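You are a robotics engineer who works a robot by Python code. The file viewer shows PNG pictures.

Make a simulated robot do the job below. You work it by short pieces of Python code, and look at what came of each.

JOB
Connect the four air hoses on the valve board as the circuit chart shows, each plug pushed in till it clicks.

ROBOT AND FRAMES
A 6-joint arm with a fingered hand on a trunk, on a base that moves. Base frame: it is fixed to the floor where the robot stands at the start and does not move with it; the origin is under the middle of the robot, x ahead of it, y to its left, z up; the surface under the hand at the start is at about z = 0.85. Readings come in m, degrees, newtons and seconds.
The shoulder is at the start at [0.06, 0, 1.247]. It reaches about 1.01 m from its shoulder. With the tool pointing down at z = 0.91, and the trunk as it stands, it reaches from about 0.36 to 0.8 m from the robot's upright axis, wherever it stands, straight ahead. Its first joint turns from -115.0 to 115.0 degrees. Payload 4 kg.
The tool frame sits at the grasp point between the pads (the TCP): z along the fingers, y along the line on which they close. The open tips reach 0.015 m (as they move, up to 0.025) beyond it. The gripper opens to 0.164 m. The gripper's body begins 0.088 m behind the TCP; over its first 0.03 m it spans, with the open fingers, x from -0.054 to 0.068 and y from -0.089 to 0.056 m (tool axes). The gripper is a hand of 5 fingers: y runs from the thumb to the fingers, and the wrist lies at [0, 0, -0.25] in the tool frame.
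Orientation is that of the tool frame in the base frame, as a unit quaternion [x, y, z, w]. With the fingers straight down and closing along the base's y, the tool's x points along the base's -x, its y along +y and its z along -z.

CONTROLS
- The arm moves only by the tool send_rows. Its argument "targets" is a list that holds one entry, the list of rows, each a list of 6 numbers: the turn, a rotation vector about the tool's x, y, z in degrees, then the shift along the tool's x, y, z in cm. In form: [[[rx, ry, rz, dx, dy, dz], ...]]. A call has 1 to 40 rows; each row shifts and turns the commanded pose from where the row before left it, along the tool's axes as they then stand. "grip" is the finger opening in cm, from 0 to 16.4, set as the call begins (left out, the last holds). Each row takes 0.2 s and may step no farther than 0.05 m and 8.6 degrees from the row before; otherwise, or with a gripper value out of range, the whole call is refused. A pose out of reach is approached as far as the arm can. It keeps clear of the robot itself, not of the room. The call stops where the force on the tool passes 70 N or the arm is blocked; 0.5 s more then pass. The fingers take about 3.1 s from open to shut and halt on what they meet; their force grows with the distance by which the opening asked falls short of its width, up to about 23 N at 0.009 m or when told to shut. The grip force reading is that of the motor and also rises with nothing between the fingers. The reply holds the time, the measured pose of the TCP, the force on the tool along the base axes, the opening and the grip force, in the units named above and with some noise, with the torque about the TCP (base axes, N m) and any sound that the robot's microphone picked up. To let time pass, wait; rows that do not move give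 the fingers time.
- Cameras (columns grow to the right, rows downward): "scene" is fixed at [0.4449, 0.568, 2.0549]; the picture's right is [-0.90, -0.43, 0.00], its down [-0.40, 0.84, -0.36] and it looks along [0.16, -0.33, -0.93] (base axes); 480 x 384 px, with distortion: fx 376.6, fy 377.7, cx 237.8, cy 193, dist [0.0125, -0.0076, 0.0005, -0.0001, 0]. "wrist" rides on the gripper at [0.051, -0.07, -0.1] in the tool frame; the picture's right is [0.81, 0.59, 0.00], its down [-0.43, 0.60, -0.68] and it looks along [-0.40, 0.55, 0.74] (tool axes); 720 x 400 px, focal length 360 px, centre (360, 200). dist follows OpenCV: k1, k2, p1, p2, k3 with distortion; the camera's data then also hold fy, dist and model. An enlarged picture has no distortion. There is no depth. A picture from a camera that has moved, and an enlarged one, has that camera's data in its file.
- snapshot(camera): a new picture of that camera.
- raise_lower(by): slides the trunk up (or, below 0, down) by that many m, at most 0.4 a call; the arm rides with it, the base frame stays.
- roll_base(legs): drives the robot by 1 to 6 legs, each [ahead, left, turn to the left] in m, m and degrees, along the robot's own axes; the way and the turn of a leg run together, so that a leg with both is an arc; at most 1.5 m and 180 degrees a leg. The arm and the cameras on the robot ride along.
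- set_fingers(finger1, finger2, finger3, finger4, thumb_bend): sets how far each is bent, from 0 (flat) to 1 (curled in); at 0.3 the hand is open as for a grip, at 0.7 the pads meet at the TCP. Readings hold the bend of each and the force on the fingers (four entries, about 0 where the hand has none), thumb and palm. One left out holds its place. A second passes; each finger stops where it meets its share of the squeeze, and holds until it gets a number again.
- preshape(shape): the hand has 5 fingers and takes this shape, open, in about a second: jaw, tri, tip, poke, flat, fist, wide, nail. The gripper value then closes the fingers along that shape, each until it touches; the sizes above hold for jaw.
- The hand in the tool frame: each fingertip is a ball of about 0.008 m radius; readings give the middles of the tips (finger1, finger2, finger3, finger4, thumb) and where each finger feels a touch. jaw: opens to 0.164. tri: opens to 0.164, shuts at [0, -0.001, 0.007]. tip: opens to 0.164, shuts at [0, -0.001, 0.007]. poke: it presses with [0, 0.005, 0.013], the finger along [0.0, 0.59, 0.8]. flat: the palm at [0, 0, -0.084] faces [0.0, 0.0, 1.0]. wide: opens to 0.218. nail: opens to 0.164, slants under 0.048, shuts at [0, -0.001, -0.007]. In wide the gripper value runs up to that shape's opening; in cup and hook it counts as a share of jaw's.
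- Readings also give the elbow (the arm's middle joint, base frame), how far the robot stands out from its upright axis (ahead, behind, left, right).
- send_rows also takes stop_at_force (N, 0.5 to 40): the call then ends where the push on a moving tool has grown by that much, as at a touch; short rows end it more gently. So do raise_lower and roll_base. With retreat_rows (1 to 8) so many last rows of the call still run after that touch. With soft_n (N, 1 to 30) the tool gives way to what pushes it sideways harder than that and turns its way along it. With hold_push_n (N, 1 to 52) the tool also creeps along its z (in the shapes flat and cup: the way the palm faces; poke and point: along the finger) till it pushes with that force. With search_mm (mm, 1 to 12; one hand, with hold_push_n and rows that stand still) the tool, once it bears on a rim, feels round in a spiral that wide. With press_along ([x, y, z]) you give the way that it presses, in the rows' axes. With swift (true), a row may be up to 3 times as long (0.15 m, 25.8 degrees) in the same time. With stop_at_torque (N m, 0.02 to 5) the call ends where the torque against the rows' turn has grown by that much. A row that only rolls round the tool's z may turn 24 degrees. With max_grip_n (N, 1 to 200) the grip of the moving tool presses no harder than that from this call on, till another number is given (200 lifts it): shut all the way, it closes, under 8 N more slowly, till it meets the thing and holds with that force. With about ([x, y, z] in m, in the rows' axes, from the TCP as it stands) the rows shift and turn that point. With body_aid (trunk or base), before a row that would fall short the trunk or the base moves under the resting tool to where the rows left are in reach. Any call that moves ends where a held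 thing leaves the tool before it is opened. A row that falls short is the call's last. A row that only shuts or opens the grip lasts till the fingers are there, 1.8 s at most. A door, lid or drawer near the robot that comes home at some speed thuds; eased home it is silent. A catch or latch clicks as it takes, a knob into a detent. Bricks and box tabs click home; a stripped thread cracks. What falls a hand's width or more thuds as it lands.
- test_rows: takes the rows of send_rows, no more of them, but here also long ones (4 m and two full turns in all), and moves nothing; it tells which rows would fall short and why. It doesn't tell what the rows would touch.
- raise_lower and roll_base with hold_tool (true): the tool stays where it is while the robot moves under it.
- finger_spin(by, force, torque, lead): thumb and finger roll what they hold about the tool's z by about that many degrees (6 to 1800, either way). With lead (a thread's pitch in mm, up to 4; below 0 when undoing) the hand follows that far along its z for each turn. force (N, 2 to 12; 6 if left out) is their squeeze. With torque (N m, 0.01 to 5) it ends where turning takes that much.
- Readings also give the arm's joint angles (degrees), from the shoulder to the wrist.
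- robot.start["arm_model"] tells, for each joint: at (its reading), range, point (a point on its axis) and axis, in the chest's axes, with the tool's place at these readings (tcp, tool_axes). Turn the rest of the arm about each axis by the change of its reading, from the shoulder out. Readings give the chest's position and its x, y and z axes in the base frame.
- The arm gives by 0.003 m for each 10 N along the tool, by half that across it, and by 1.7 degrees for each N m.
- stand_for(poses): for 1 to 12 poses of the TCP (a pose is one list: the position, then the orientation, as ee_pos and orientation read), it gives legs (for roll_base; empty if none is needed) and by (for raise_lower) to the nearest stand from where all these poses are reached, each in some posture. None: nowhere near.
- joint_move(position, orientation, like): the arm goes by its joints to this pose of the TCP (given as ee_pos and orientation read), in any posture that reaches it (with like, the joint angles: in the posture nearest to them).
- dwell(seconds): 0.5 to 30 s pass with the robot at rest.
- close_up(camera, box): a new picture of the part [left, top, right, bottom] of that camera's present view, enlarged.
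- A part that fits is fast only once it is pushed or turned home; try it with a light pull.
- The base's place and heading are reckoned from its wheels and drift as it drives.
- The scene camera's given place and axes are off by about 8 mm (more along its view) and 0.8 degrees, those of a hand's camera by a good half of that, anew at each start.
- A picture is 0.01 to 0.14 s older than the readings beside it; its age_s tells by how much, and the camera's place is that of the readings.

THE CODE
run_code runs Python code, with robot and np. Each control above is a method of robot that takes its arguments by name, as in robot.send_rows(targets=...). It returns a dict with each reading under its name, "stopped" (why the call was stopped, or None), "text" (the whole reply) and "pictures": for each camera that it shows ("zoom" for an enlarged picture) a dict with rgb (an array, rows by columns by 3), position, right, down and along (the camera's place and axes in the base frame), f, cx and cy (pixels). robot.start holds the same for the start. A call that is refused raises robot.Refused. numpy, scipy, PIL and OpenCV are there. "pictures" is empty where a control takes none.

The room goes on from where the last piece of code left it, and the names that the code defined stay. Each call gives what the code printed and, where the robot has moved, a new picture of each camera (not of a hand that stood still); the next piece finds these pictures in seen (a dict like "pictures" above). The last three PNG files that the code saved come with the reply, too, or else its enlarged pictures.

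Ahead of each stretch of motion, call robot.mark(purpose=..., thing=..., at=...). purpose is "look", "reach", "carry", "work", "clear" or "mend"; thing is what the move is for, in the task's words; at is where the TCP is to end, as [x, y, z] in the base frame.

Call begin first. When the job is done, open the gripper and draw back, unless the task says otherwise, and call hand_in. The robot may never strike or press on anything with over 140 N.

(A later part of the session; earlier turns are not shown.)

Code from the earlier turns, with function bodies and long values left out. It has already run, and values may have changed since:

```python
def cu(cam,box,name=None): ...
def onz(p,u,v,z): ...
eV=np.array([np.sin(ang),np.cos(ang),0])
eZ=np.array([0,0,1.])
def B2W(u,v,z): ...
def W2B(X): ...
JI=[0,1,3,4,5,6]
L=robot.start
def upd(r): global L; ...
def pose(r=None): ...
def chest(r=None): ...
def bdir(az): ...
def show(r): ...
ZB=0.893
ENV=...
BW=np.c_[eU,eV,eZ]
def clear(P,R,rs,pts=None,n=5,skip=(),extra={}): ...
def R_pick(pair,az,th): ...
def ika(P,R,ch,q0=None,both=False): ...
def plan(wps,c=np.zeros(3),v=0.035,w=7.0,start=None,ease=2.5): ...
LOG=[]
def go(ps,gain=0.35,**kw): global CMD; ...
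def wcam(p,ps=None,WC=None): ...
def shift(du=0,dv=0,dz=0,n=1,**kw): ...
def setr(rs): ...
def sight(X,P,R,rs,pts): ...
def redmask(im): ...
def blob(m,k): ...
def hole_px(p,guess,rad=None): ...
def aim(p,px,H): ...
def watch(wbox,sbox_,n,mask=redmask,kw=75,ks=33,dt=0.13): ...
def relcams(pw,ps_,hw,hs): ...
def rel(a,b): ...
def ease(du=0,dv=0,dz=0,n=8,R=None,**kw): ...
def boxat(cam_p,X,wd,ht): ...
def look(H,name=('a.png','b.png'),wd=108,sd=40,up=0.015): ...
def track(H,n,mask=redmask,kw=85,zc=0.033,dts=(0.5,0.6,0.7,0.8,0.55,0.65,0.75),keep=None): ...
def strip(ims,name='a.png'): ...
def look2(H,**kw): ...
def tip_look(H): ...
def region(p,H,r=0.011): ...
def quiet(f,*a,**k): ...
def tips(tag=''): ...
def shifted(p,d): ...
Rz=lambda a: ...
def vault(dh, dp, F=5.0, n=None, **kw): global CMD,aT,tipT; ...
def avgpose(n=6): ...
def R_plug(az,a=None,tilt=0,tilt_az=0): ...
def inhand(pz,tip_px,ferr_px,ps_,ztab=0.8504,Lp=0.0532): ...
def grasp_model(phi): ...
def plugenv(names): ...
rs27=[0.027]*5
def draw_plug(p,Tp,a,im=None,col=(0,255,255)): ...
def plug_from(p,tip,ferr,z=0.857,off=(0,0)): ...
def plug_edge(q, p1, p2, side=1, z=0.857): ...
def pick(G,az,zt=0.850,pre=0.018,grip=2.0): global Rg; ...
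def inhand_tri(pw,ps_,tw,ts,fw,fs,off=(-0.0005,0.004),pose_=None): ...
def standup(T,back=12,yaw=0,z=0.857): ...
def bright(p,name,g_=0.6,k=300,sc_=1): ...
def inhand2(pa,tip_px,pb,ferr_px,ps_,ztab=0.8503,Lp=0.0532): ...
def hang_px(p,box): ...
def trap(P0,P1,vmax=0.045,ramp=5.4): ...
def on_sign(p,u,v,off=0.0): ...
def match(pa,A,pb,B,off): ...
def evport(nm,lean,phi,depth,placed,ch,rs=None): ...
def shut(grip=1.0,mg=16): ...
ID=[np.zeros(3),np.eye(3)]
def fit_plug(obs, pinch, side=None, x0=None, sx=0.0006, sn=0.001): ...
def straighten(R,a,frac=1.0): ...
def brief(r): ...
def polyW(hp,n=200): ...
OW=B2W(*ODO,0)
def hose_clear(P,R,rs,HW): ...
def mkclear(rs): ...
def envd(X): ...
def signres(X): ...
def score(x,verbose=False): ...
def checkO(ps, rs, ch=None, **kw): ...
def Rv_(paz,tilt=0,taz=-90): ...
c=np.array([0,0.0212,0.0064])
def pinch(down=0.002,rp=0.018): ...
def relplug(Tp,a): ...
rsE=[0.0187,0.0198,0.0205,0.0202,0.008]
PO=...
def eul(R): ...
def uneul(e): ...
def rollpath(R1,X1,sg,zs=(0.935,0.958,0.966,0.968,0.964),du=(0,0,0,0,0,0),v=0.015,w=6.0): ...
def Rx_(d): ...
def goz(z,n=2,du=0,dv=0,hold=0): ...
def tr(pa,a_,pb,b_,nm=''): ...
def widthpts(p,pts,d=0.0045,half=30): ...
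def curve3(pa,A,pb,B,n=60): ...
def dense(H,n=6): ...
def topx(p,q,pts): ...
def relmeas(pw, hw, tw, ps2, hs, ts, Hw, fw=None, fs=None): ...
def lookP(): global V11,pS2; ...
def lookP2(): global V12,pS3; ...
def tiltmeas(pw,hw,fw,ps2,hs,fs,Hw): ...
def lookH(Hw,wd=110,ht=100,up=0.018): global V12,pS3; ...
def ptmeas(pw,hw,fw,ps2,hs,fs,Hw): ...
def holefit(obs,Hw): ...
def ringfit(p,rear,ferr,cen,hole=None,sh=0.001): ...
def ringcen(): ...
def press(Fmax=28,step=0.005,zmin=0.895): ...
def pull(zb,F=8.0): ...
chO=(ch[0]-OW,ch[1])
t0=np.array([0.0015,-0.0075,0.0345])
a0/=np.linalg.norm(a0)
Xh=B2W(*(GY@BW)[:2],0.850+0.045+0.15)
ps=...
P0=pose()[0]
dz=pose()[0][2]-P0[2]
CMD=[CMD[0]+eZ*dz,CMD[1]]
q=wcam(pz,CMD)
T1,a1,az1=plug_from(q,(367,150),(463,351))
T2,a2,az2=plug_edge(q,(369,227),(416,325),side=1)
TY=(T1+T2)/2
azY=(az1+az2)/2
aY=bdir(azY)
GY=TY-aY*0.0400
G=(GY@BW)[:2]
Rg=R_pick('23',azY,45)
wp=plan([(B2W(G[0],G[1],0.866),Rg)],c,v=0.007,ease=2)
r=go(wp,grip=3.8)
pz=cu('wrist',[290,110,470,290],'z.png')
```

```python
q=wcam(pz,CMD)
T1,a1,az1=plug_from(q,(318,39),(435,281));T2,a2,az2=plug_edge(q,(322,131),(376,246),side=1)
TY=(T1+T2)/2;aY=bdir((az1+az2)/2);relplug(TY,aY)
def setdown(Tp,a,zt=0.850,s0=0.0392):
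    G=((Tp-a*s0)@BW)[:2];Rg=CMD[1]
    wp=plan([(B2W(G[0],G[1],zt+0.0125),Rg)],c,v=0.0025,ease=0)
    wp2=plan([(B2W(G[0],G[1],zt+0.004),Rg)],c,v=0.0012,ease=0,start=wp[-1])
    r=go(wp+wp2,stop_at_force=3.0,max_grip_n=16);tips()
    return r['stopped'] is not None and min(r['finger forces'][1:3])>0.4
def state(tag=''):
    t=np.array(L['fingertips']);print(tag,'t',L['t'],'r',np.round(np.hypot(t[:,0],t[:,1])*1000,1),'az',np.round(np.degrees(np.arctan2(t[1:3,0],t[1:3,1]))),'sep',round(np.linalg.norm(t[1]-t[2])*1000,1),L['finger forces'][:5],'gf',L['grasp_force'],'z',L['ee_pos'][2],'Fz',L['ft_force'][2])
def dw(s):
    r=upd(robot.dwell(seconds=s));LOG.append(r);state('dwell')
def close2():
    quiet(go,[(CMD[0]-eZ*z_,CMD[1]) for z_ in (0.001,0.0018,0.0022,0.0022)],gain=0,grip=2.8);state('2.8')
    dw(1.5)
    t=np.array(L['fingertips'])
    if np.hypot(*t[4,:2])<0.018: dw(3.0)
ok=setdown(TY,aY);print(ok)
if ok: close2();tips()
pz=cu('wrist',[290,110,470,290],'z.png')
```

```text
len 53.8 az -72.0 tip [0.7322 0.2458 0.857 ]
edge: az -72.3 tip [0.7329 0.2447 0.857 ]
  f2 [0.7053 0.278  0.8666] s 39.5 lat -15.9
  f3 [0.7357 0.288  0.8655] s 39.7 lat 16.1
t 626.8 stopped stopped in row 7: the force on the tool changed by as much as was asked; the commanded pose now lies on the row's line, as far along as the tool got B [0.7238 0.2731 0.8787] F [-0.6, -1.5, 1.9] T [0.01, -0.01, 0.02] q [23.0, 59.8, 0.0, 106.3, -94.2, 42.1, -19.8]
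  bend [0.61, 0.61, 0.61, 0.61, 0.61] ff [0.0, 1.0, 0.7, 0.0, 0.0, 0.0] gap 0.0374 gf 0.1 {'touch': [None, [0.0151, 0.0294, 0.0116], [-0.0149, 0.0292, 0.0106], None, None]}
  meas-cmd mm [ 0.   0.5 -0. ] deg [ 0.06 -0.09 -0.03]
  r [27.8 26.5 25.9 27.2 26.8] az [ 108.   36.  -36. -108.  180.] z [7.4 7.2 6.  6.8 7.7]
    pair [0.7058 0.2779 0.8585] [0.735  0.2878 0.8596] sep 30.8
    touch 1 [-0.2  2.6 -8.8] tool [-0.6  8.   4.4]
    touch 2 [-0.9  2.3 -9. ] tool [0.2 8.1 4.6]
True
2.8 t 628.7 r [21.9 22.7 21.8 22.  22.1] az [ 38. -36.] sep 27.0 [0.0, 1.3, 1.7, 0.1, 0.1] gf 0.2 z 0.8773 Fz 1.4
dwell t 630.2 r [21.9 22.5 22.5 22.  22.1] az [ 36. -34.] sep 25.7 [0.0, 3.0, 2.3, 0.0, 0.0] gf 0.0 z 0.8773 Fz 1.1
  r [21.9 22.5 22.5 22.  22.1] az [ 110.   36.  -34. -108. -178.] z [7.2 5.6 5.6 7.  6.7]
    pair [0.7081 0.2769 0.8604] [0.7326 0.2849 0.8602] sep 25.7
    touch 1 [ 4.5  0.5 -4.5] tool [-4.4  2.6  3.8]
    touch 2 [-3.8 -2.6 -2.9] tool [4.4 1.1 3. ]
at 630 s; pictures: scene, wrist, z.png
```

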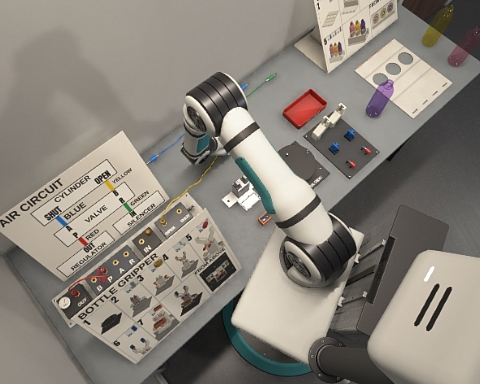

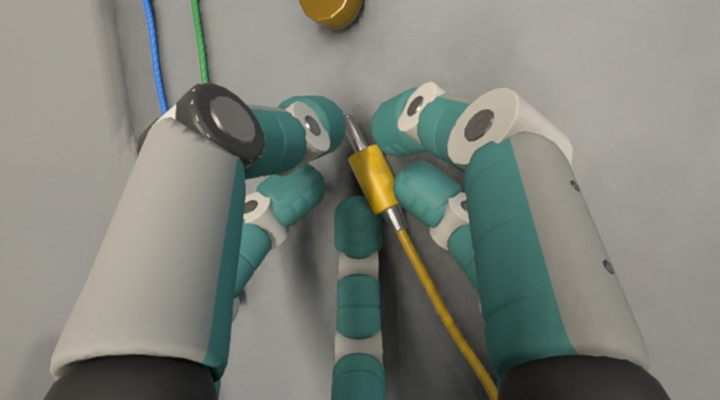

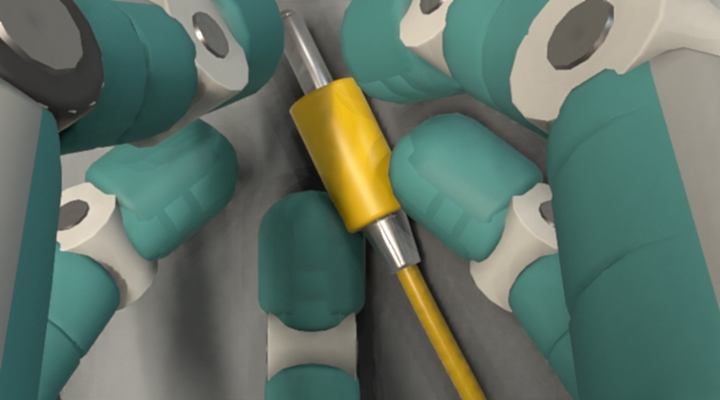

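```python
q=wcam(pz,pose())
T1,a1,az1=plug_from(q,(290,14),(405,267));T2,a2,az2=plug_edge(q,(290,109),(347,229),side=1)
P,R=pose()
for T_,a_ in ((T1,a1),(T2,a2)):
    print([ (round((T_-(P+R@np.array(L['fingertips'][i])))@a_*1000,1),round((P+R@np.array(L['fingertips'][i])-T_)@np.cross(eZ,a_)*1000,1)) for i in (1,2)])
```

```text
len 53.6 az -73.3 tip [0.7334 0.2416 0.857 ]
edge: az -71.9 tip [0.735  0.2403 0.857 ]
[(np.float64(41.1), np.float64(-14.1)), (np.float64(41.8), np.float64(11.6))]
[(np.float64(43.2), np.float64(-14.2)), (np.float64(43.2), np.float64(11.5))]
at 630 s; pictures: none, as the robot has not moved
```

```python
TY=(T1+T2)/2;aY=bdir((az1+az2)/2)
X=CMD[0]+CMD[1]@c;print(W2B(X),W2B(TY-aY*0.037))
G=((TY-aY*0.0375)@BW)[:2]
wp=[(CMD[0]+eZ*0.002,CMD[1]),(CMD[0]+eZ*0.0035,CMD[1]),(CMD[0]+eZ*0.0035,CMD[1])];wp+=plan([(B2W(G[0],G[1],0.8615),CMD[1])],c,v=0.002,ease=0,start=wp[-1])
r=go(wp,grip=3.6,gain=0);tips()
pz=cu('wrist',[290,110,470,290],'z.png')
```

```text
[0.7206 0.2826 0.857 ] [0.7232 0.2762 0.857 ]
t 632.0 stopped None B [0.7258 0.2662 0.8786] F [0.1, -0.2, -0.2] T [-0.01, -0.01, -0.03] q [23.8, 59.8, 0.0, 106.1, -94.7, 41.9, -20.2]
  bend [0.61, 0.61, 0.61, 0.61, 0.62] ff [0.1, 0.0, 0.0, 0.0, 0.1, 0.0] gap 0.0354 gf 0.1 {}
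  meas-cmd mm [-0.3 -0.5 -2.4] deg [ 0.06 -0.09 -0.03]
  r [26.1 27.9 25.7 25.7 26.2] az [ 109.   35.  -37. -107.  178.] z [7.3 6.6 7.2 7.1 6.2]
    pair [0.7071 0.2723 0.8578] [0.7376 0.2799 0.859 ] sep 31.5
at 632 s; pictures: scene, wrist, z.png
```

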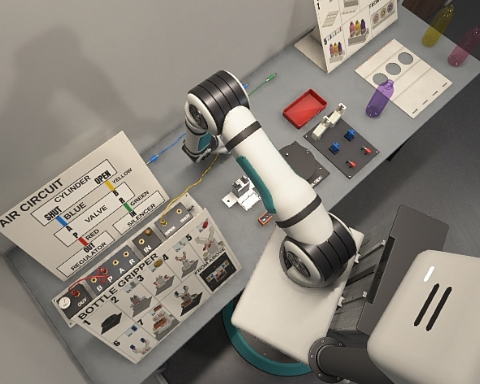

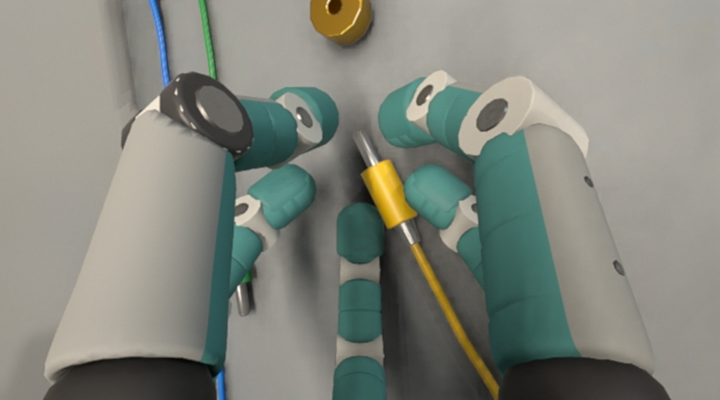

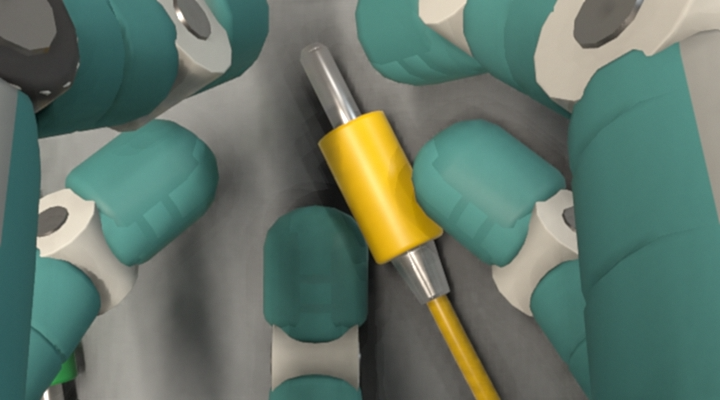

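```python
r=quiet(go,[(np.r_[CMD[0][:2],z_],CMD[1]) for z_ in (0.8792,0.878)],gain=0);state('down')
quiet(go,[(np.r_[CMD[0][:2],z_],CMD[1]) for z_ in (0.8773,0.8767,0.8765,0.8765)],gain=0,grip=2.8);state('2.8')
dw(1.5)
if np.hypot(*np.array(L['fingertips'])[4,:2])<0.018: dw(3.0)
pz0=cu('wrist',[290,110,470,290],'z0.png')
def close3():
    quiet(go,[(CMD[0]-eZ*0.0004,CMD[1])]*2+[(CMD[0]-eZ*0.0007,CMD[1])]*3,gain=0,grip=2.4);state('2.4')
    dw(1.0)
    if np.hypot(*np.array(L['fingertips'])[4,:2])<0.016: dw(3.0)
close3();tips()
pz=cu('wrist',[290,110,470,290],'z.png')
```

```text
down t 632.7 r [26.1 25.1 24.8 25.7 26.2] az [ 40. -36.] sep 30.7 [0.1, 0.9, 1.3, 0.0, 0.0] gf 0.0 z 0.8774 Fz 1.9
2.8 t 634.5 r [21.4 24.  21.8 22.1 22.6] az [ 37. -38.] sep 27.8 [0.0, 1.5, 1.7, 0.0, 0.0] gf 0.0 z 0.877 Fz 2.8
dwell t 636.0 r [21.4 22.3 21.3 22.1 22.6] az [ 36. -38.] sep 26.1 [0.0, 2.1, 2.6, 0.0, 0.0] gf 0.1 z 0.8769 Fz 0.2
2.4 t 637.5 r [20.1 21.5 21.4 19.9 19.8] az [ 37. -38.] sep 26.3 [0.1, 2.9, 2.8, 0.1, 0.0] gf 0.1 z 0.876 Fz 2.3
dwell t 638.6 r [20.1 21.5 21.4 19.9 19.8] az [ 37. -38.] sep 26.3 [0.1, 3.9, 3.7, 0.0, 0.0] gf 0.0 z 0.8754 Fz 1.5
  r [20.1 21.5 21.4 19.9 19.8] az [ 108.   37.  -38. -106.  179.] z [6.3 7.1 7.3 6.1 6.6]
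    pair [0.7115 0.2695 0.8583] [0.7367 0.2772 0.8583] sep 26.3
    touch 1 [ 5.2  1.5 -2. ] tool [-5.4  1.3  1.5]
    touch 2 [-6.1 -2.2 -1. ] tool [6.5 0.6 0.9]
at 639 s; pictures: scene, wrist, z0.png, z.png
```

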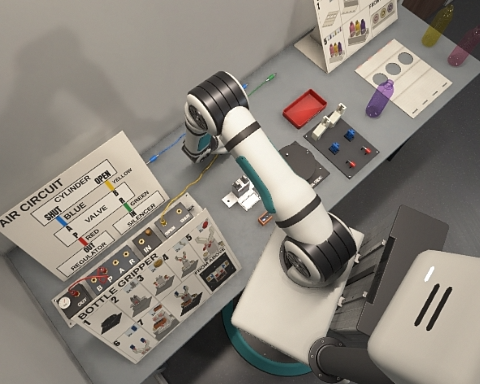

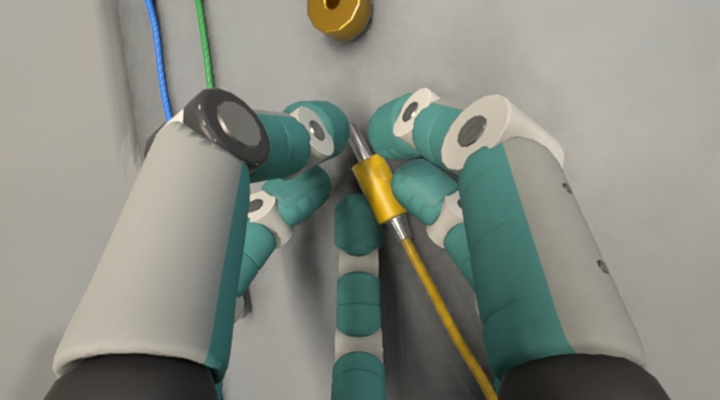

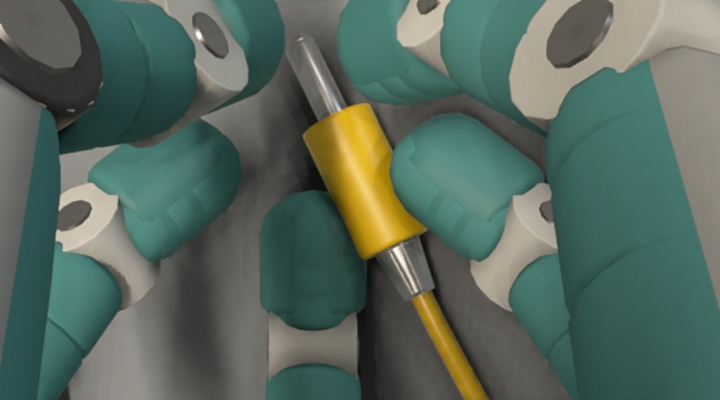

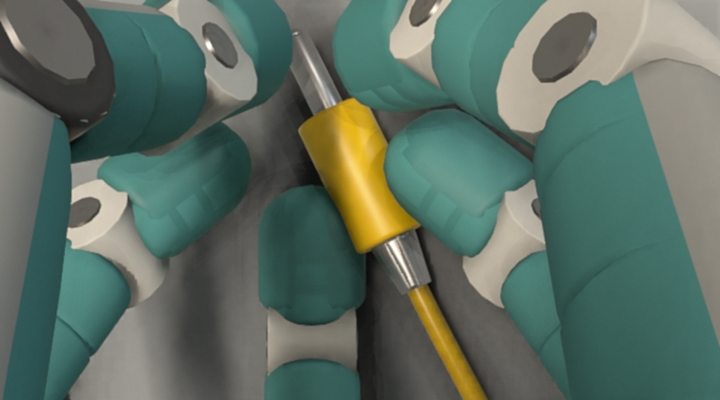

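```python
robot.mark(purpose='carry',thing='yellow hose second plug',at=[float(x) for x in CMD[0]+eZ*0.006])
quiet(shift,dz=0.007,n=4,gain=0);state('lift')
if min(L['finger forces'][1:3])<4.8: dw(0.8)
pzA=cu('wrist',[325,112,445,179],'zA.png')
quiet(setr,[None,None,None,None,0.007]);state('thumb');tips()
pzB=cu('wrist',[335,190,455,257],'zB.png');pzC=cu('wrist',[325,112,445,179],'zC.png')
```

```text
lift t 639.9 r [20.1 21.3 20.6 19.9 19.8] az [ 34. -40.] sep 25.5 [0.1, 5.0, 5.0, 0.1, 0.0] gf 0.0 z 0.8816 Fz 0.8
thumb t 641.0 r [20.1 20.2 20.6 19.9  8. ] az [ 36. -40.] sep 25.2 [0.0, 5.3, 5.5, 0.0, 0.0] gf 5.8 z 0.8817 Fz -0.4
  r [20.1 20.2 20.6 19.9  8. ] az [ 108.   36.  -40. -106. -176.] z [6.3 7.9 6.7 6.1 7.2]
    pair [0.7129 0.27   0.8646] [0.7369 0.278  0.8658] sep 25.2
    touch 1 [ 4.3  2.4 -0.1] tool [-4.8  0.8 -0.6]
    touch 2 [-6.1 -1.9 -1.8] tool [6.4 1.3 1.2]
at 641 s; pictures: scene, wrist, zA.png, zB.png, zC.png
```

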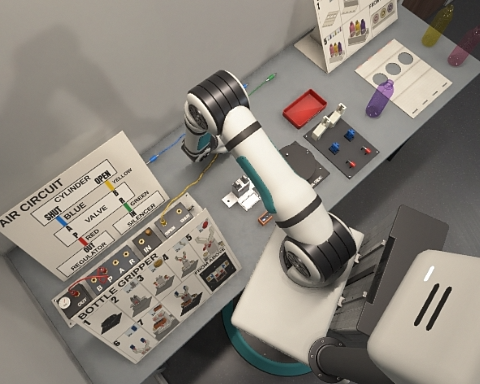

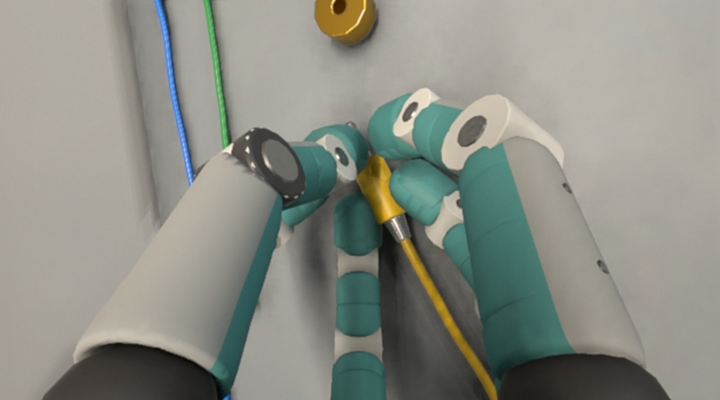

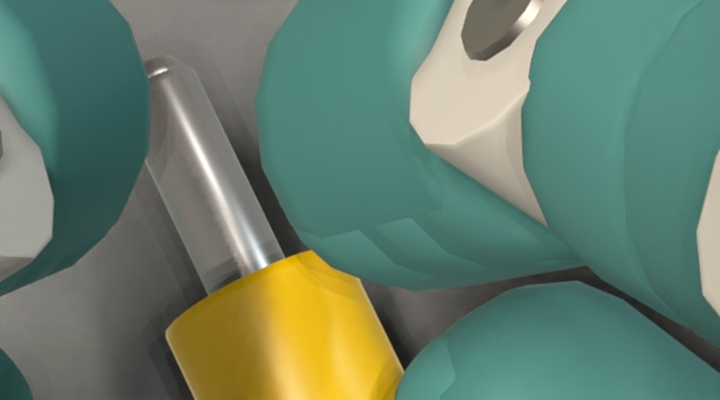

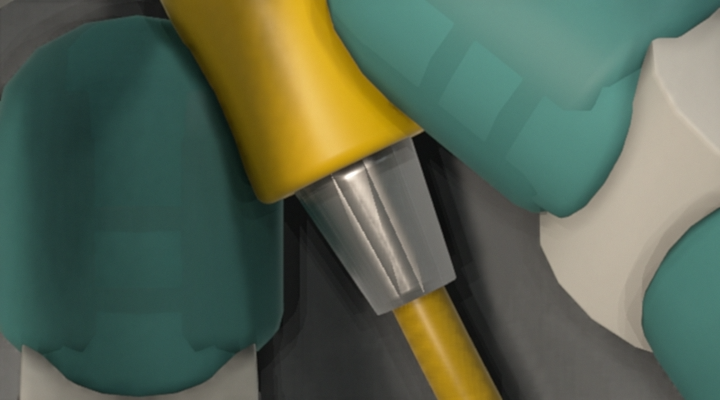

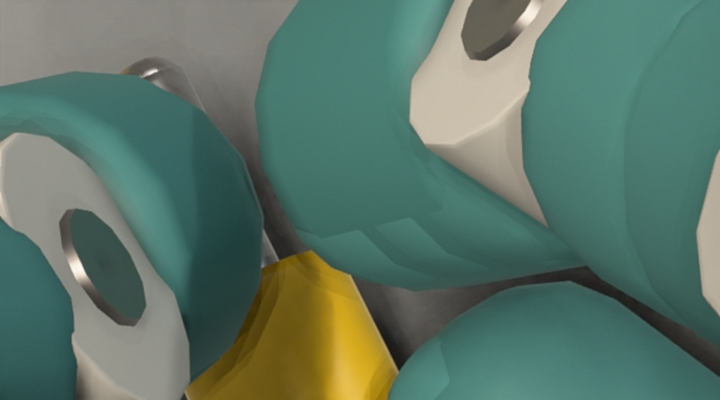

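```python
import inspect
from PIL import Image
s1=robot.snapshot(camera='scene')['pictures']['scene'];w1=robot.snapshot(camera='wrist')['pictures']['wrist']
Image.fromarray(s1['rgb']).resize((960,768),Image.LANCZOS).save('/tmp/s1.png');Image.fromarray(w1['rgb']).resize((1440,800),Image.LANCZOS).save('/tmp/w1.png')
print(L['text'])
```

```text
t: 641.0
ee_pos: [0.7732, -0.032, 0.8817]
orientation: [0.041, 0.923, -0.381, -0.018]
ft_force: [-0.3, -0.6, -0.4]
mean force: [0.18, 0.07, -0.04]
ft_torque: [0.01, 0.01, 0.02]
finger_gap: 0.0041
grasp_force: 5.8
shape: fingers
bend: [0.64, 0.64, 0.64, 0.64, 0.7]
finger forces: [0.0, 5.3, 5.5, 0.0, 0.0, 0.1]
fingertips: [[0.0191, -0.0061, 0.0063], [0.0118, 0.0164, 0.0079], [-0.0134, 0.0157, 0.0067], [-0.0191, -0.0056, 0.0061], [-0.0006, -0.008, 0.0072]]
touch: [-, [0.007, 0.0172, 0.0073], [-0.007, 0.017, 0.0079], -, -]
joint angles: [23.6, 59.3, 0.0, 106.2, -94.3, 41.9, -20.5]
elbow: [0.6587, 0.1998, 1.4419]
trunk travel left (down, up): [-0.824, 0.166]
robot x, y, heading: [0.3062, 0.3314, -0.7]
stands out: [0.54, 0.326, 0.308, 0.385]
chest position: [0.3083, 0.3335, 1.2955]
chest axes: [[0.9999, -0.0102, -0.0017], [0.0102, 0.9999, 0.0001], [0.0017, -0.0002, 1.0]]
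at 641 s; pictures: s1.png, w1.png
```

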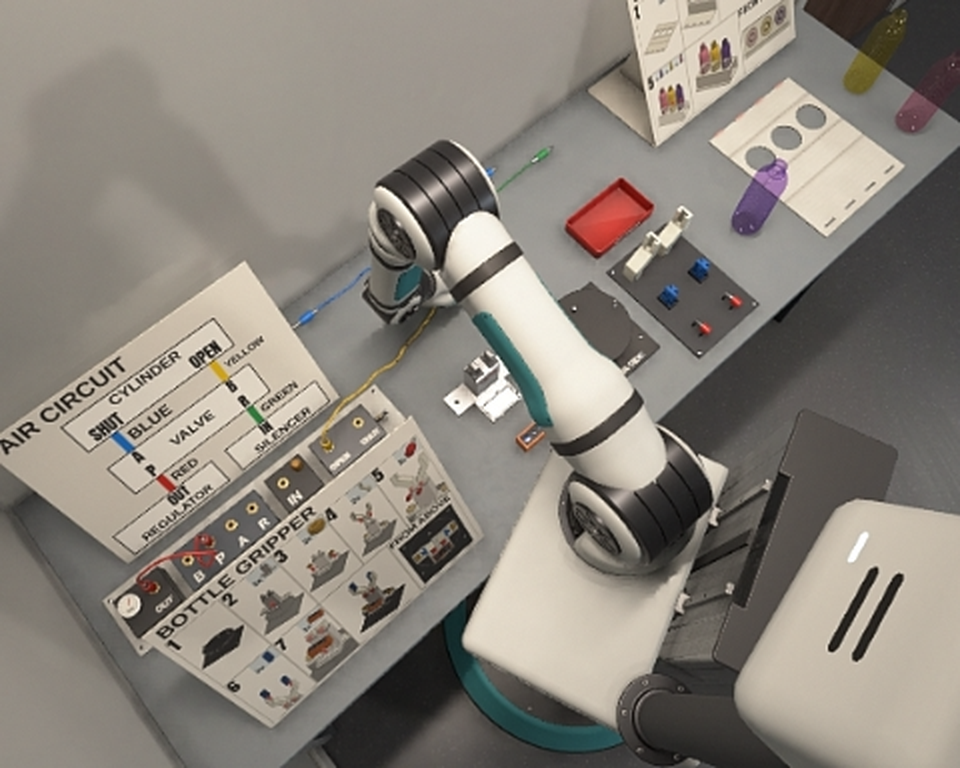

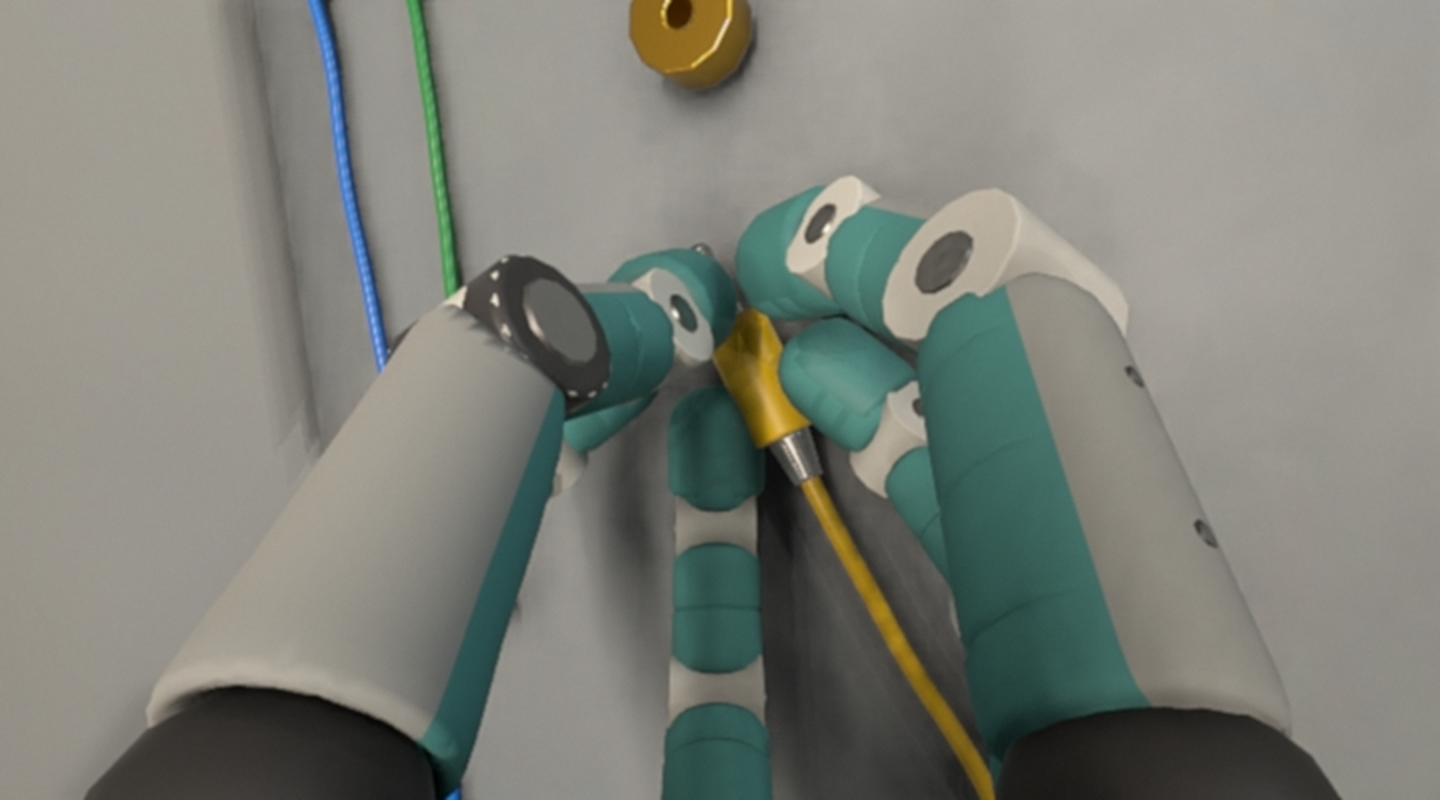

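```python
pinchT=np.array([0,0.018,0.0083])
tipT,aT=fit_plug([(pzA,0.0,(155,72)),(pzB,0.0435,(346,167)),(pzB,0.0532,(418,297))],pinchT,side=-0.011)
print(eul(CMD[1]), W2B(CMD[0]), W2B(CMD[0]+CMD[1]@tipT), (CMD[1]@aT)@BW)
q=wcam(cu('wrist',[290,110,470,290]),ID);Image.fromarray(draw_plug(q,tipT,aT)).save('/tmp/fit.png')
print({k:v for k,v in ENV.items()})
```

```text
tip [-0.1 -7.3 32.4] a [ 0.0031 -0.6956  0.7184] phi 44.1 res [-0.1  0.6  2.2 -0.5 -1.9 -0.2 -0.4 -1.4  0.6] s 34.9
[-72.3928 135.0118 -90.0016] [0.7262 0.2667 0.8828] [0.7348 0.24   0.865 ] [ 0.2995 -0.9539 -0.0164]
{'table': <function <lambda> at 0x7f52d65bb380>, 'wall': <function <lambda> at 0x7f52d65bb2e0>, 'lwall': <function <lambda> at 0x7f52d65bb600>, 'air': <function <lambda> at 0x7f52d65baf20>, 'bsign': <function <lambda> at 0x7f52d65bafc0>, 'rib1': <function <lambda> at 0x7f52d65bb060>, 'rib2': <function <lambda> at 0x7f52d65bae80>, 'blocks': <function <lambda> at 0x7f52d65bade0>, 'gauge': <function <lambda> at 0x7f52d65bb100>, 'cone': <function <lambda> at 0x7f52d5d544a0>, 'scrap': <function <lambda> at 0x7f52d5d56840>, 'bottle': <function <lambda> at 0x7f52d65baca0>, 'jaws': <function <lambda> at 0x7f52d65baac0>, 'parts': <function <lambda> at 0x7f52d65baa20>, 'turn': <function <lambda> at 0x7f52d65bad40>, 'module': <function <lambda> at 0x7f52d65ba7a0>, 'nut': <function <lambda> at 0x7f52d65ba840>, 'sign3': <function <lambda> at 0x7f52d5d57f60>}
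at 641 s; pictures: fit.png
```

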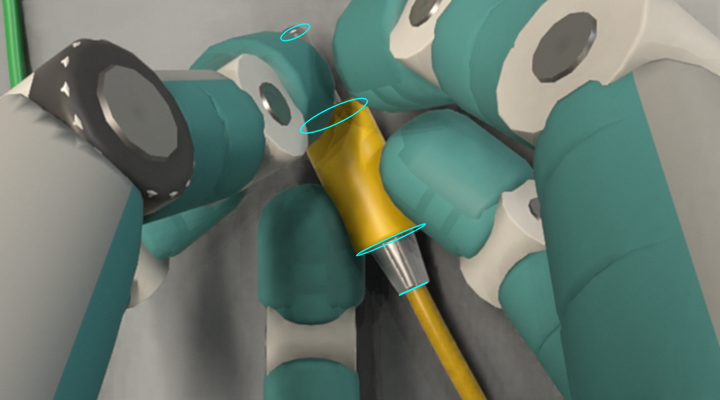

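```python
PO.update({'A':(0.608,0.8325),'P':(0.608,0.873),'B':(0.6078,0.913),'OUT':(0.607,0.973)})
OW_old=OW.copy();print(OW@BW)
rsN=[0.020,0.020,0.020,0.020,0.008]
print(rs27,rsE)
Rend=R_plug(97);print(eul(Rend))
HA=B2W(*PO['A'],ZB)
sT=(tipT-pinchT)@aT
def mk(lst,**kw): return plan([(B2W(*x),uneul(e)) for x,e in lst],pinchT,**kw)
Xh=HA+eZ*0.025-Rend@(tipT-pinchT)
print(W2B(Xh))
lst=[((0.718,0.295,0.92),(-73,139,-90)),((0.68,0.38,0.99),(-75,153,-90)),((0.62,0.50,1.045),(-78,174,-90)),((0.603,0.65,1.06),(-80,195,-90)),((0.604,0.77,1.03),(-82,214,-90))]
ps=plan([(B2W(*x),uneul(e)) for x,e in lst]+[(Xh,Rend)],pinchT,v=0.018,w=5)
ex=plugenv(['OPEN','P','OUT'])
checkO(ps,rsN,extra=ex,verbose=True)
```

```text
[-0.0042  0.0068  0.    ]
[0.027, 0.027, 0.027, 0.027, 0.027] [0.0187, 0.0198, 0.0205, 0.0202, 0.008]
[ 96.6491 135.9261  89.7479]
[0.6076 0.8339 0.9529]
0 [0.7302 0.2612 0.8883] [ 24.  58.   0. 107. -93.  42. -21.] [(13, 'table', 'f2tip'), (46, 'nut', 'f1tip')]
1 [0.7297 0.2645 0.9006] [ 23.  56.   0. 108. -92.  41. -23.] [(26, 'table', 'f2tip'), (55, 'nut', 'f1tip')]
2 [0.7282 0.2704 0.9173] [ 23.  53.   0. 110. -89.  40. -26.] [(42, 'table', 'f2tip'), (70, 'nut', 'f1tip')]
3 [0.7257 0.2777 0.9332] [ 23.  50.   0. 111. -86.  39. -29.] [(58, 'table', 'f2tip'), (87, 'nut', 'f1tip')]
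4 [0.7217 0.2869 0.9478] [ 22.  47.   0. 113. -81.  38. -32.] [(73, 'table', 'f2tip'), (102, 'module', 'f2prox')]
5 [0.7167 0.2982 0.9605] [ 22.  44.   0. 114. -77.  36. -36.] [(86, 'table', 'f2tip'), (103, 'module', 'f2prox')]
6 [0.711  0.3107 0.9717] [ 21.  41.   0. 116. -72.  35. -40.] [(98, 'table', 'f2tip'), (104, 'module', 'f2prox')]
7 [0.7048 0.3239 0.9818] [ 20.  39.   0. 117. -67.  35. -44.] [(106, 'module', 'f2prox'), (108, 'table', 'f2tip')]
8 [0.6985 0.3377 0.991 ] [ 20.  37.   0. 118. -62.  34. -47.] [(109, 'module', 'f2prox'), (118, 'table', 'f2tip')]
9 [0.6919 0.3516 0.9997] [ 19.  34.   0. 119. -57.  34. -51.] [(112, 'module', 'f2prox'), (127, 'table', 'f2tip')]
10 [0.6853 0.3657 1.0082] [ 18.  32.   0. 120. -52.  33. -55.] [(116, 'module', 'f2mid'), (136, 'table', 'f2tip')]
11 [0.6781 0.3797 1.0164] [ 17.  30.   0. 121. -46.  33. -60.] [(118, 'module', 'f2mid'), (132, 'air', 'f3prox')]
12 [0.6706 0.3937 1.0243] [ 17.  28.   0. 122. -40.  33. -64.] [(120, 'module', 'f2tip'), (128, 'air', 'f3prox')]
13 [0.6628 0.4078 1.0317] [ 16.  26.   0. 123. -35.  33. -68.] [(121, 'module', 'f2tip'), (125, 'air', 'f3prox')]
14 [0.6549 0.4221 1.0385] [ 16.  24.   0. 124. -29.  33. -72.] [(122, 'module', 'f2tip'), (124, 'bsign', 'palm')]
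15 [0.647  0.4368 1.0446] [ 15.  22.   0. 125. -24.  34. -76.] [(114, 'bsign', 'f2prox'), (124, 'module', 'f2tip')]
16 [0.6393 0.4519 1.0497] [ 15.  21.   0. 126. -19.  34. -80.] [(103, 'bsign', 'f2prox'), (127, 'module', 'f2tip')]
17 [0.6318 0.4675 1.0536] [ 14.  20.   0. 126. -14.  34. -83.] [(93, 'bsign', 'f2prox'), (124, 'rib1', 'f2prox')]
18 [0.6249 0.4836 1.0561] [ 13.  19.   0. 127.  -9.  34. -86.] [(83, 'bsign', 'f2prox'), (109, 'rib1', 'f2prox')]
19 [0.6199 0.5005 1.0581] [ 12.  18.   0. 127.  -4.  34. -89.] [(77, 'bsign', 'f2prox'), (93, 'rib1', 'f2prox')]
20 [0.6166 0.5178 1.06  ] [ 11.  18.   0. 127.   0.  35. -91.] [(74, 'bsign', 'f2prox'), (83, 'rib1', 'f2prox')]
21 [0.6145 0.5354 1.0615] [ 10.  18.   0. 127.   5.  35. -93.] [(71, 'bsign', 'f1prox'), (82, 'rib1', 'f2prox')]
22 [0.6132 0.553  1.0627] [  9.  18.   0. 127.   9.  35. -96.] [(65, 'bsign', 'f1prox'), (81, 'rib1', 'f2prox')]
23 [0.6124 0.5707 1.0635] [  8.  18.   0. 126.  13.  36. -98.] [(63, 'bsign', 'f1prox'), (82, 'rib1', 'f2prox')]
24 [0.6119 0.5884 1.0639] [   8.   19.    0.  126.   17.   36. -100.] [(63, 'bsign', 'f1prox'), (72, 'rib1', 'f1prox')]
25 [0.6114 0.6061 1.0639] [   7.   20.    0.  125.   21.   36. -102.] [(63, 'bsign', 'f1prox'), (71, 'rib1', 'f1prox')]
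26 [0.6106 0.6238 1.0634] [   6.   20.    0.  125.   26.   36. -105.] [(63, 'bsign', 'f1prox'), (70, 'rib1', 'f1prox')]
27 [0.6098 0.6415 1.0616] [   5.   21.    0.  124.   31.   36. -108.] [(63, 'bsign', 'f1prox'), (69, 'rib1', 'f1prox')]
28 [0.6094 0.6589 1.0584] [   4.   22.    0.  124.   36.   36. -111.] [(63, 'bsign', 'f1prox'), (68, 'rib1', 'f1prox')]
29 [0.6094 0.6761 1.0541] [   3.   24.    0.  123.   41.   36. -114.] [(64, 'bsign', 'f1prox'), (67, 'rib1', 'f1prox')]
30 [0.6096 0.693  1.0489] [   2.   26.    0.  122.   46.   36. -118.] [(64, 'bsign', 'cam'), (67, 'rib1', 'f1prox')]
31 [0.6099 0.7097 1.0428] [   2.   28.    0.  121.   51.   36. -122.] [(65, 'bsign', 'cam'), (66, 'rib1', 'f1prox')]
32 [0.6104 0.726  1.0358] [   1.   30.    0.  121.   57.   37. -126.] [(65, 'rib1', 'f1prox'), (67, 'bsign', 'cam')]
33 [0.6109 0.7418 1.0279] [   0.   32.    0.  120.   62.   37. -131.] [(70, 'bsign', 'palm'), (72, 'rib1', 'f1prox')]
34 [0.6113 0.7567 1.0183] [  -0.   34.    0.  119.   67.   38. -134.] [(70, 'bsign', 'palm'), (70, 'rib1', 'cam')]
35 [0.6118 0.7696 1.0062] [  -1.   37.    0.  117.   72.   38. -138.] [(68, 'rib1', 'cam'), (72, 'bsign', 'palm')]
36 [0.6123 0.781  0.9926] [  -2.   40.    0.  116.   76.   39. -142.] [(65, 'rib1', 'cam'), (74, 'air', 'f4prox')]
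37 [0.6128 0.791  0.978 ] [  -2.   43.    0.  115.   80.   39. -146.] [(63, 'cone', 'f5prox'), (63, 'rib1', 'cam')]
38 [0.6134 0.8001 0.9628] [  -3.   46.    0.  113.   84.   40. -149.] [(50, 'blocks', 'f5tip'), (50, 'plugP', 'f3tip')]
39 [0.6139 0.806  0.9515] [  -3.   48.    0.  112.   87.   41. -151.] [(39, 'blocks', 'f5tip'), (39, 'plugP', 'f3tip')]
40 [0.6141 0.8085 0.9464] [  -3.   49.    0.  112.   88.   41. -152.] [(34, 'blocks', 'f5tip'), (35, 'plugP', 'f3tip')]
41 rows; qmin [  -3.   18.  106.  -94.   33. -152.] qmax [ 24.  59. 127.  88.  42. -20.] maxstep [1. 3. 2. 6. 1. 5.] end [  -3.   49.  112.   88.   41. -152.] 
    [(13, 'table', 'f2tip', 0), (34, 'blocks', 'f5tip', 40), (35, 'plugP', 'f3tip', 40), (42, 'plugOPEN', 'cam', 40), (46, 'cone', 'f5prox', 40)]
at 641 s; pictures: none, as the robot has not moved
```

```python
robot.mark(purpose='carry',thing='yellow hose, second plug',at=[float(x) for x in ps[-1][0]])
ps1=plan([(B2W(*x),uneul(e)) for x,e in lst[:3]]+[(B2W(0.604,0.62,1.06),uneul((-79.5,191,-90)))],pinchT,v=0.018,w=5)
r=go(ps1);state()
s1=cu('scene',[20,130,240,306],'/tmp/s1.png')
```

```text
t 647.3 stopped None B [0.608  0.6011 1.0641] F [-0.5, -0.1, 0.1] T [-0.01, 0.0, 0.02] q [7.7, 19.3, 0.0, 125.1, 19.1, 36.4, -101.9]
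  bend [0.64, 0.64, 0.64, 0.64, 0.7] ff [0.1, 5.4, 5.4, 0.1, 0.0, 0.0] gap 0.004 gf 5.7 {'touch': [None, [0.0064, 0.0176, 0.0072], [-0.0065, 0.0177, 0.0069], None, None]}
  meas-cmd mm [ 0.5 -0.  -0.6] deg [0.15 0.17 0.14]
 t 647.3 r [20.1 20.2 20.6 19.9  8. ] az [ 36. -40.] sep 25.2 [0.1, 5.4, 5.4, 0.1, 0.0] gf 5.7 z 1.0641 Fz 0.1
at 647 s; pictures: scene, wrist, s1.png
```

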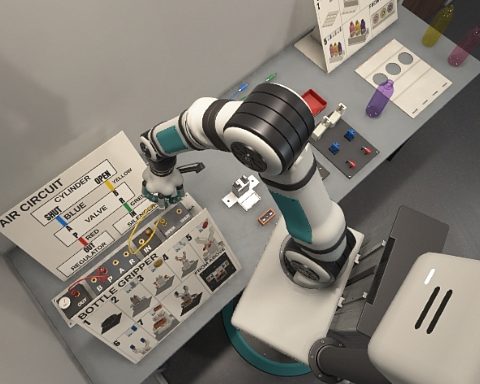

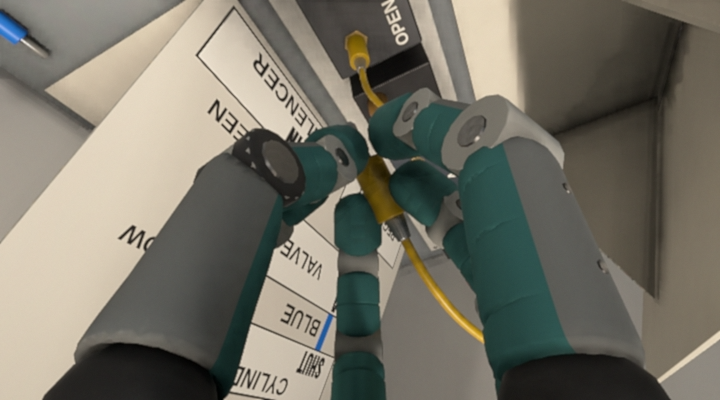

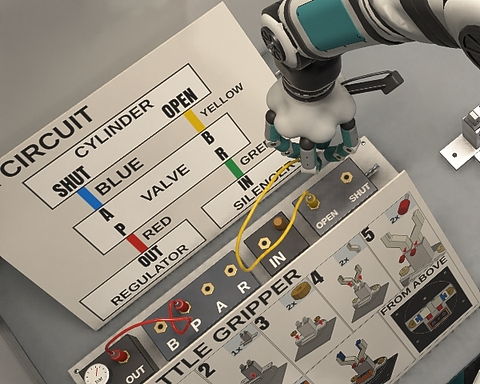

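```python
pw=wcam(robot.snapshot(camera='wrist')['pictures']['wrist'],pose())
s2=cu('scene',[115,190,195,270],'/tmp/s2.png');print(s2['rgb'].shape)
Image.fromarray(pw['rgb']).resize((1440,800),Image.LANCZOS).save('/tmp/w1.png')
print(W2B(np.array(s2['position'])))
for paz in (-90,-18,18,54,97,126,162,198,234):
    for nm in ('A','B'):
        s=ika(B2W(*PO[nm],ZB+0.034),Rv_(paz),chest(),both=True)
        print(paz,nm,[np.round(x[JI]).astype(int).tolist() for x in s[0]],end=' | ')
    print()
```

```text
(384, 480, 3)
[0.1922 0.6954 2.0549]
-90 A [[-22, 50, 96, 0, 34, 134], [-22, 50, 96, -180, -34, -46]] | -90 B [[-27, 57, 82, 0, 41, 139], [-27, 57, 82, 180, -41, -41]] | 
-18 A [[-22, 50, 96, 0, 34, 62], [-22, 50, 96, -180, -34, -118]] | -18 B [[-27, 57, 82, 0, 41, 67], [-27, 57, 82, 180, -41, -113]] | 
18 A [[-22, 50, 96, 0, 34, 26], [-22, 50, 96, -180, -34, -154]] | 18 B [[-27, 57, 82, 0, 41, 31], [-27, 57, 82, 180, -41, -149]] | 
54 A [[-22, 50, 96, 0, 34, -10], [-22, 50, 96, -180, -34, 170]] | 54 B [[-27, 57, 82, 0, 41, -5], [-27, 57, 82, 180, -41, 175]] | 
97 A [[-22, 50, 96, 0, 34, -53], [-22, 50, 96, -180, -34, 127]] | 97 B [[-27, 57, 82, 0, 41, -48], [-27, 57, 82, 180, -41, 132]] | 
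126 A [[-22, 50, 96, 0, 34, -82], [-22, 50, 96, -180, -34, 98]] | 126 B [[-27, 57, 82, 0, 41, -77], [-27, 57, 82, 180, -41, 103]] | 
162 A [[-22, 50, 96, 0, 34, -118], [-22, 50, 96, -180, -34, 62]] | 162 B [[-27, 57, 82, 0, 41, -113], [-27, 57, 82, 180, -41, 67]] | 
198 A [[-22, 50, 96, 0, 34, -154], [-22, 50, 96, -180, -34, 26]] | 198 B [[-27, 57, 82, 0, 41, -149], [-27, 57, 82, 180, -41, 31]] | 
234 A [[-22, 50, 96, 0, 34, 170], [-22, 50, 96, -180, -34, -10]] | 234 B [[-27, 57, 82, 0, 41, 175], [-27, 57, 82, 180, -41, -5]] |
at 647 s; pictures: s2.png, w1.png
```

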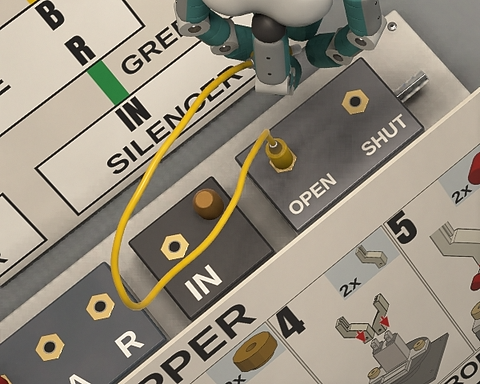

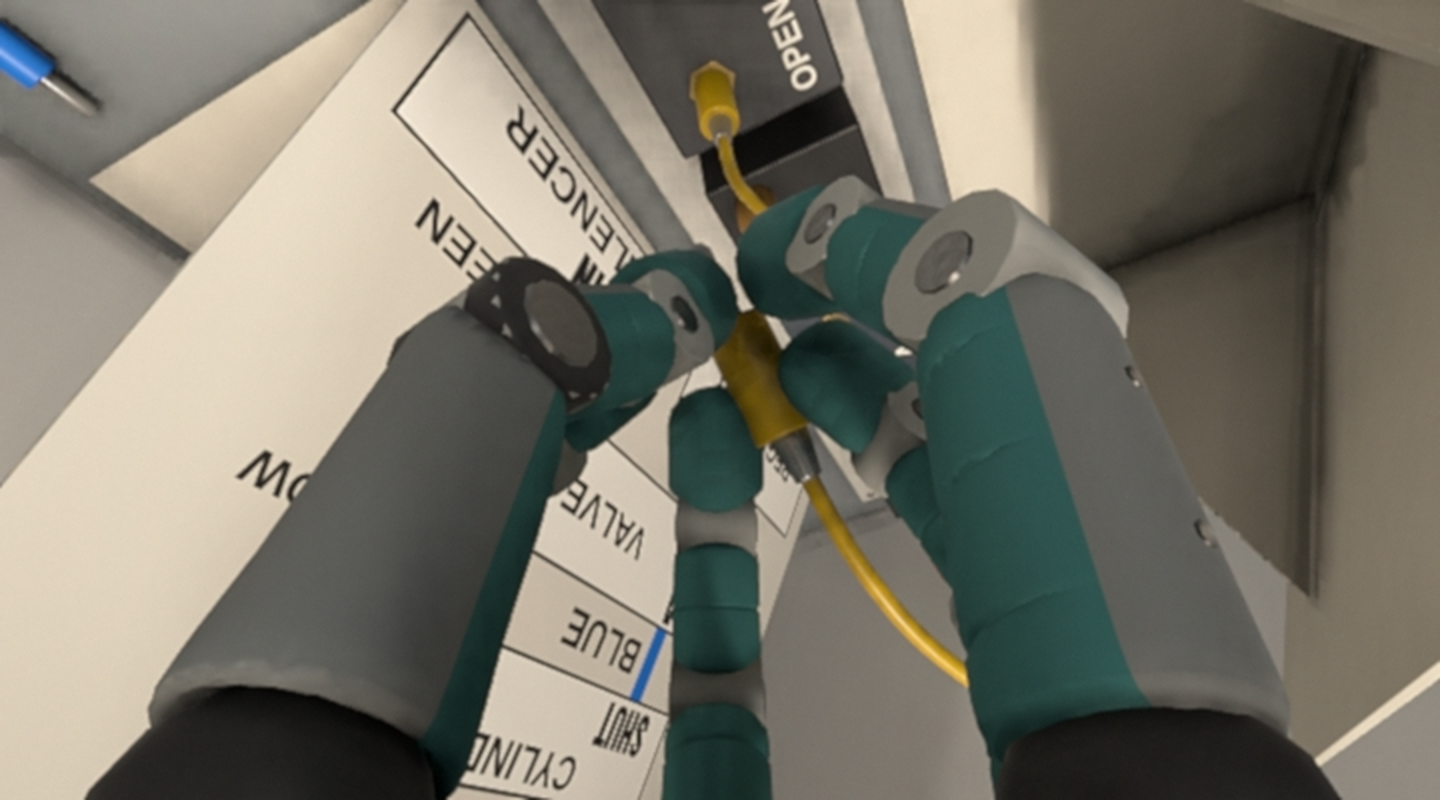

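```python
s2o=dict(s2);s2o['position']=np.array(s2['position'])+OW
S=[(250,65),(215,80),(180,125),(145,180),(120,240),(118,275),(137,305),(165,280),(210,245),(235,200),(250,155),(268,132)]
curve3(pw,[(425,277),(450,315),(482,340)],s2o,S[:7])
curve3(pw,[(417,159),(382,105),(367,87)],s2o,S[6:])
for z in (0.95,1.0,1.05): print(z,[W2B(onz(s2o,*x,z))[:2].tolist() for x in S[3:9]])
print(W2B(CMD[0]+CMD[1]@(tipT-aT*0.0532)),-(CMD[1]@aT)@BW)
```

```text
(425, 277) [215.  80.] [0.6027 0.6549 1.0811] 0.7
(450, 315) [215.  80.] [0.5957 0.6555 1.0997] 1.6
(482, 340) [219.  78.] [0.5878 0.6542 1.1129] 0.0
(417, 159) [261. 140.] [0.5874 0.6547 1.0109] 4.8
(382, 105) [137. 305.] [0.6274 0.7829 0.7916] 0.2
(367, 87) [151. 292.] [0.6385 0.7718 0.7607] 0.0
0.95 [[0.6334785567347997, 0.7217607821088463], [0.6124001358441173, 0.7563671742381441], [0.5951511927783025, 0.7703558580264437], [0.5720673184427588, 0.7726861267289306], [0.5732193738864669, 0.7505363905254291], [0.572444599384674, 0.71645195322842]]
1.0 [[0.6133206476644327, 0.720876471704108], [0.5931960877969509, 0.7539168220138158], [0.5767277105319241, 0.7672724763972687], [0.5546884499322633, 0.7694972935338906], [0.5557883714523718, 0.7483498985469473], [0.55504865779327, 0.7158078830662568]]
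1.05 [[0.5931627385940658, 0.7199921612993696], [0.5739920397497842, 0.7514664697894875], [0.5583042282855456, 0.7641890947680939], [0.5373095814217679, 0.7663084603388506], [0.5383573690182766, 0.7461634065684655], [0.537652716201866, 0.7151638129040937]]
[0.6028 0.6287 1.0759] [-0.096   0.5363  0.8386]
at 647 s; pictures: none, as the robot has not moved
```

```python
lst2=[((0.603,0.645,1.07),(-110,193,-90)),((0.597,0.70,1.075),(-135,196,-90)),((0.597,0.77,1.06),(-128,203,-90))]
ps2=mk(lst2,v=0.016,w=6)
checkO(ps2,rsN,extra=ex)
ps3=plan([(B2W(0.603,0.815,1.015),uneul((-104,215,-90))),(Xh,Rend)],pinchT,v=0.016,w=5,start=ps2[-1])
checkO(ps3,rsN,extra=ex,q0=ika(*ps2[-1],chest())[0])
```

```text
16 rows; qmin [ -14.   13.  125.   14.   11. -102.] qmax [  8.  19. 133.  36.  36. -28.] maxstep [ 3.  1.  1.  6.  2. 12.] end [-14.  18. 131.  36.  11. -50.] 
    [(3, 'bsign', 'cam', 15), (43, 'rib1', 'f1prox', 8), (96, 'rib2', 'f2prox', 15), (120, 'air', 'f4prox', 0), (122, 'plugOPEN', 'f3tip', 0)]
12 rows; qmin [ -14.   18.  111.   36.   10. -152.] qmax [ -3.  49. 131.  97.  41. -50.] maxstep [ 1.  4.  3. 18.  4. 22.] end [  -3.   49.  111.   87.   41. -152.] 
    [(-12, 'bsign', 'cam', 2), (33, 'rib1', 'cam', 6), (34, 'blocks', 'f5tip', 11), (35, 'plugP', 'f3tip', 11), (42, 'plugOPEN', 'cam', 11)]
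at 647 s; pictures: none, as the robot has not moved
```

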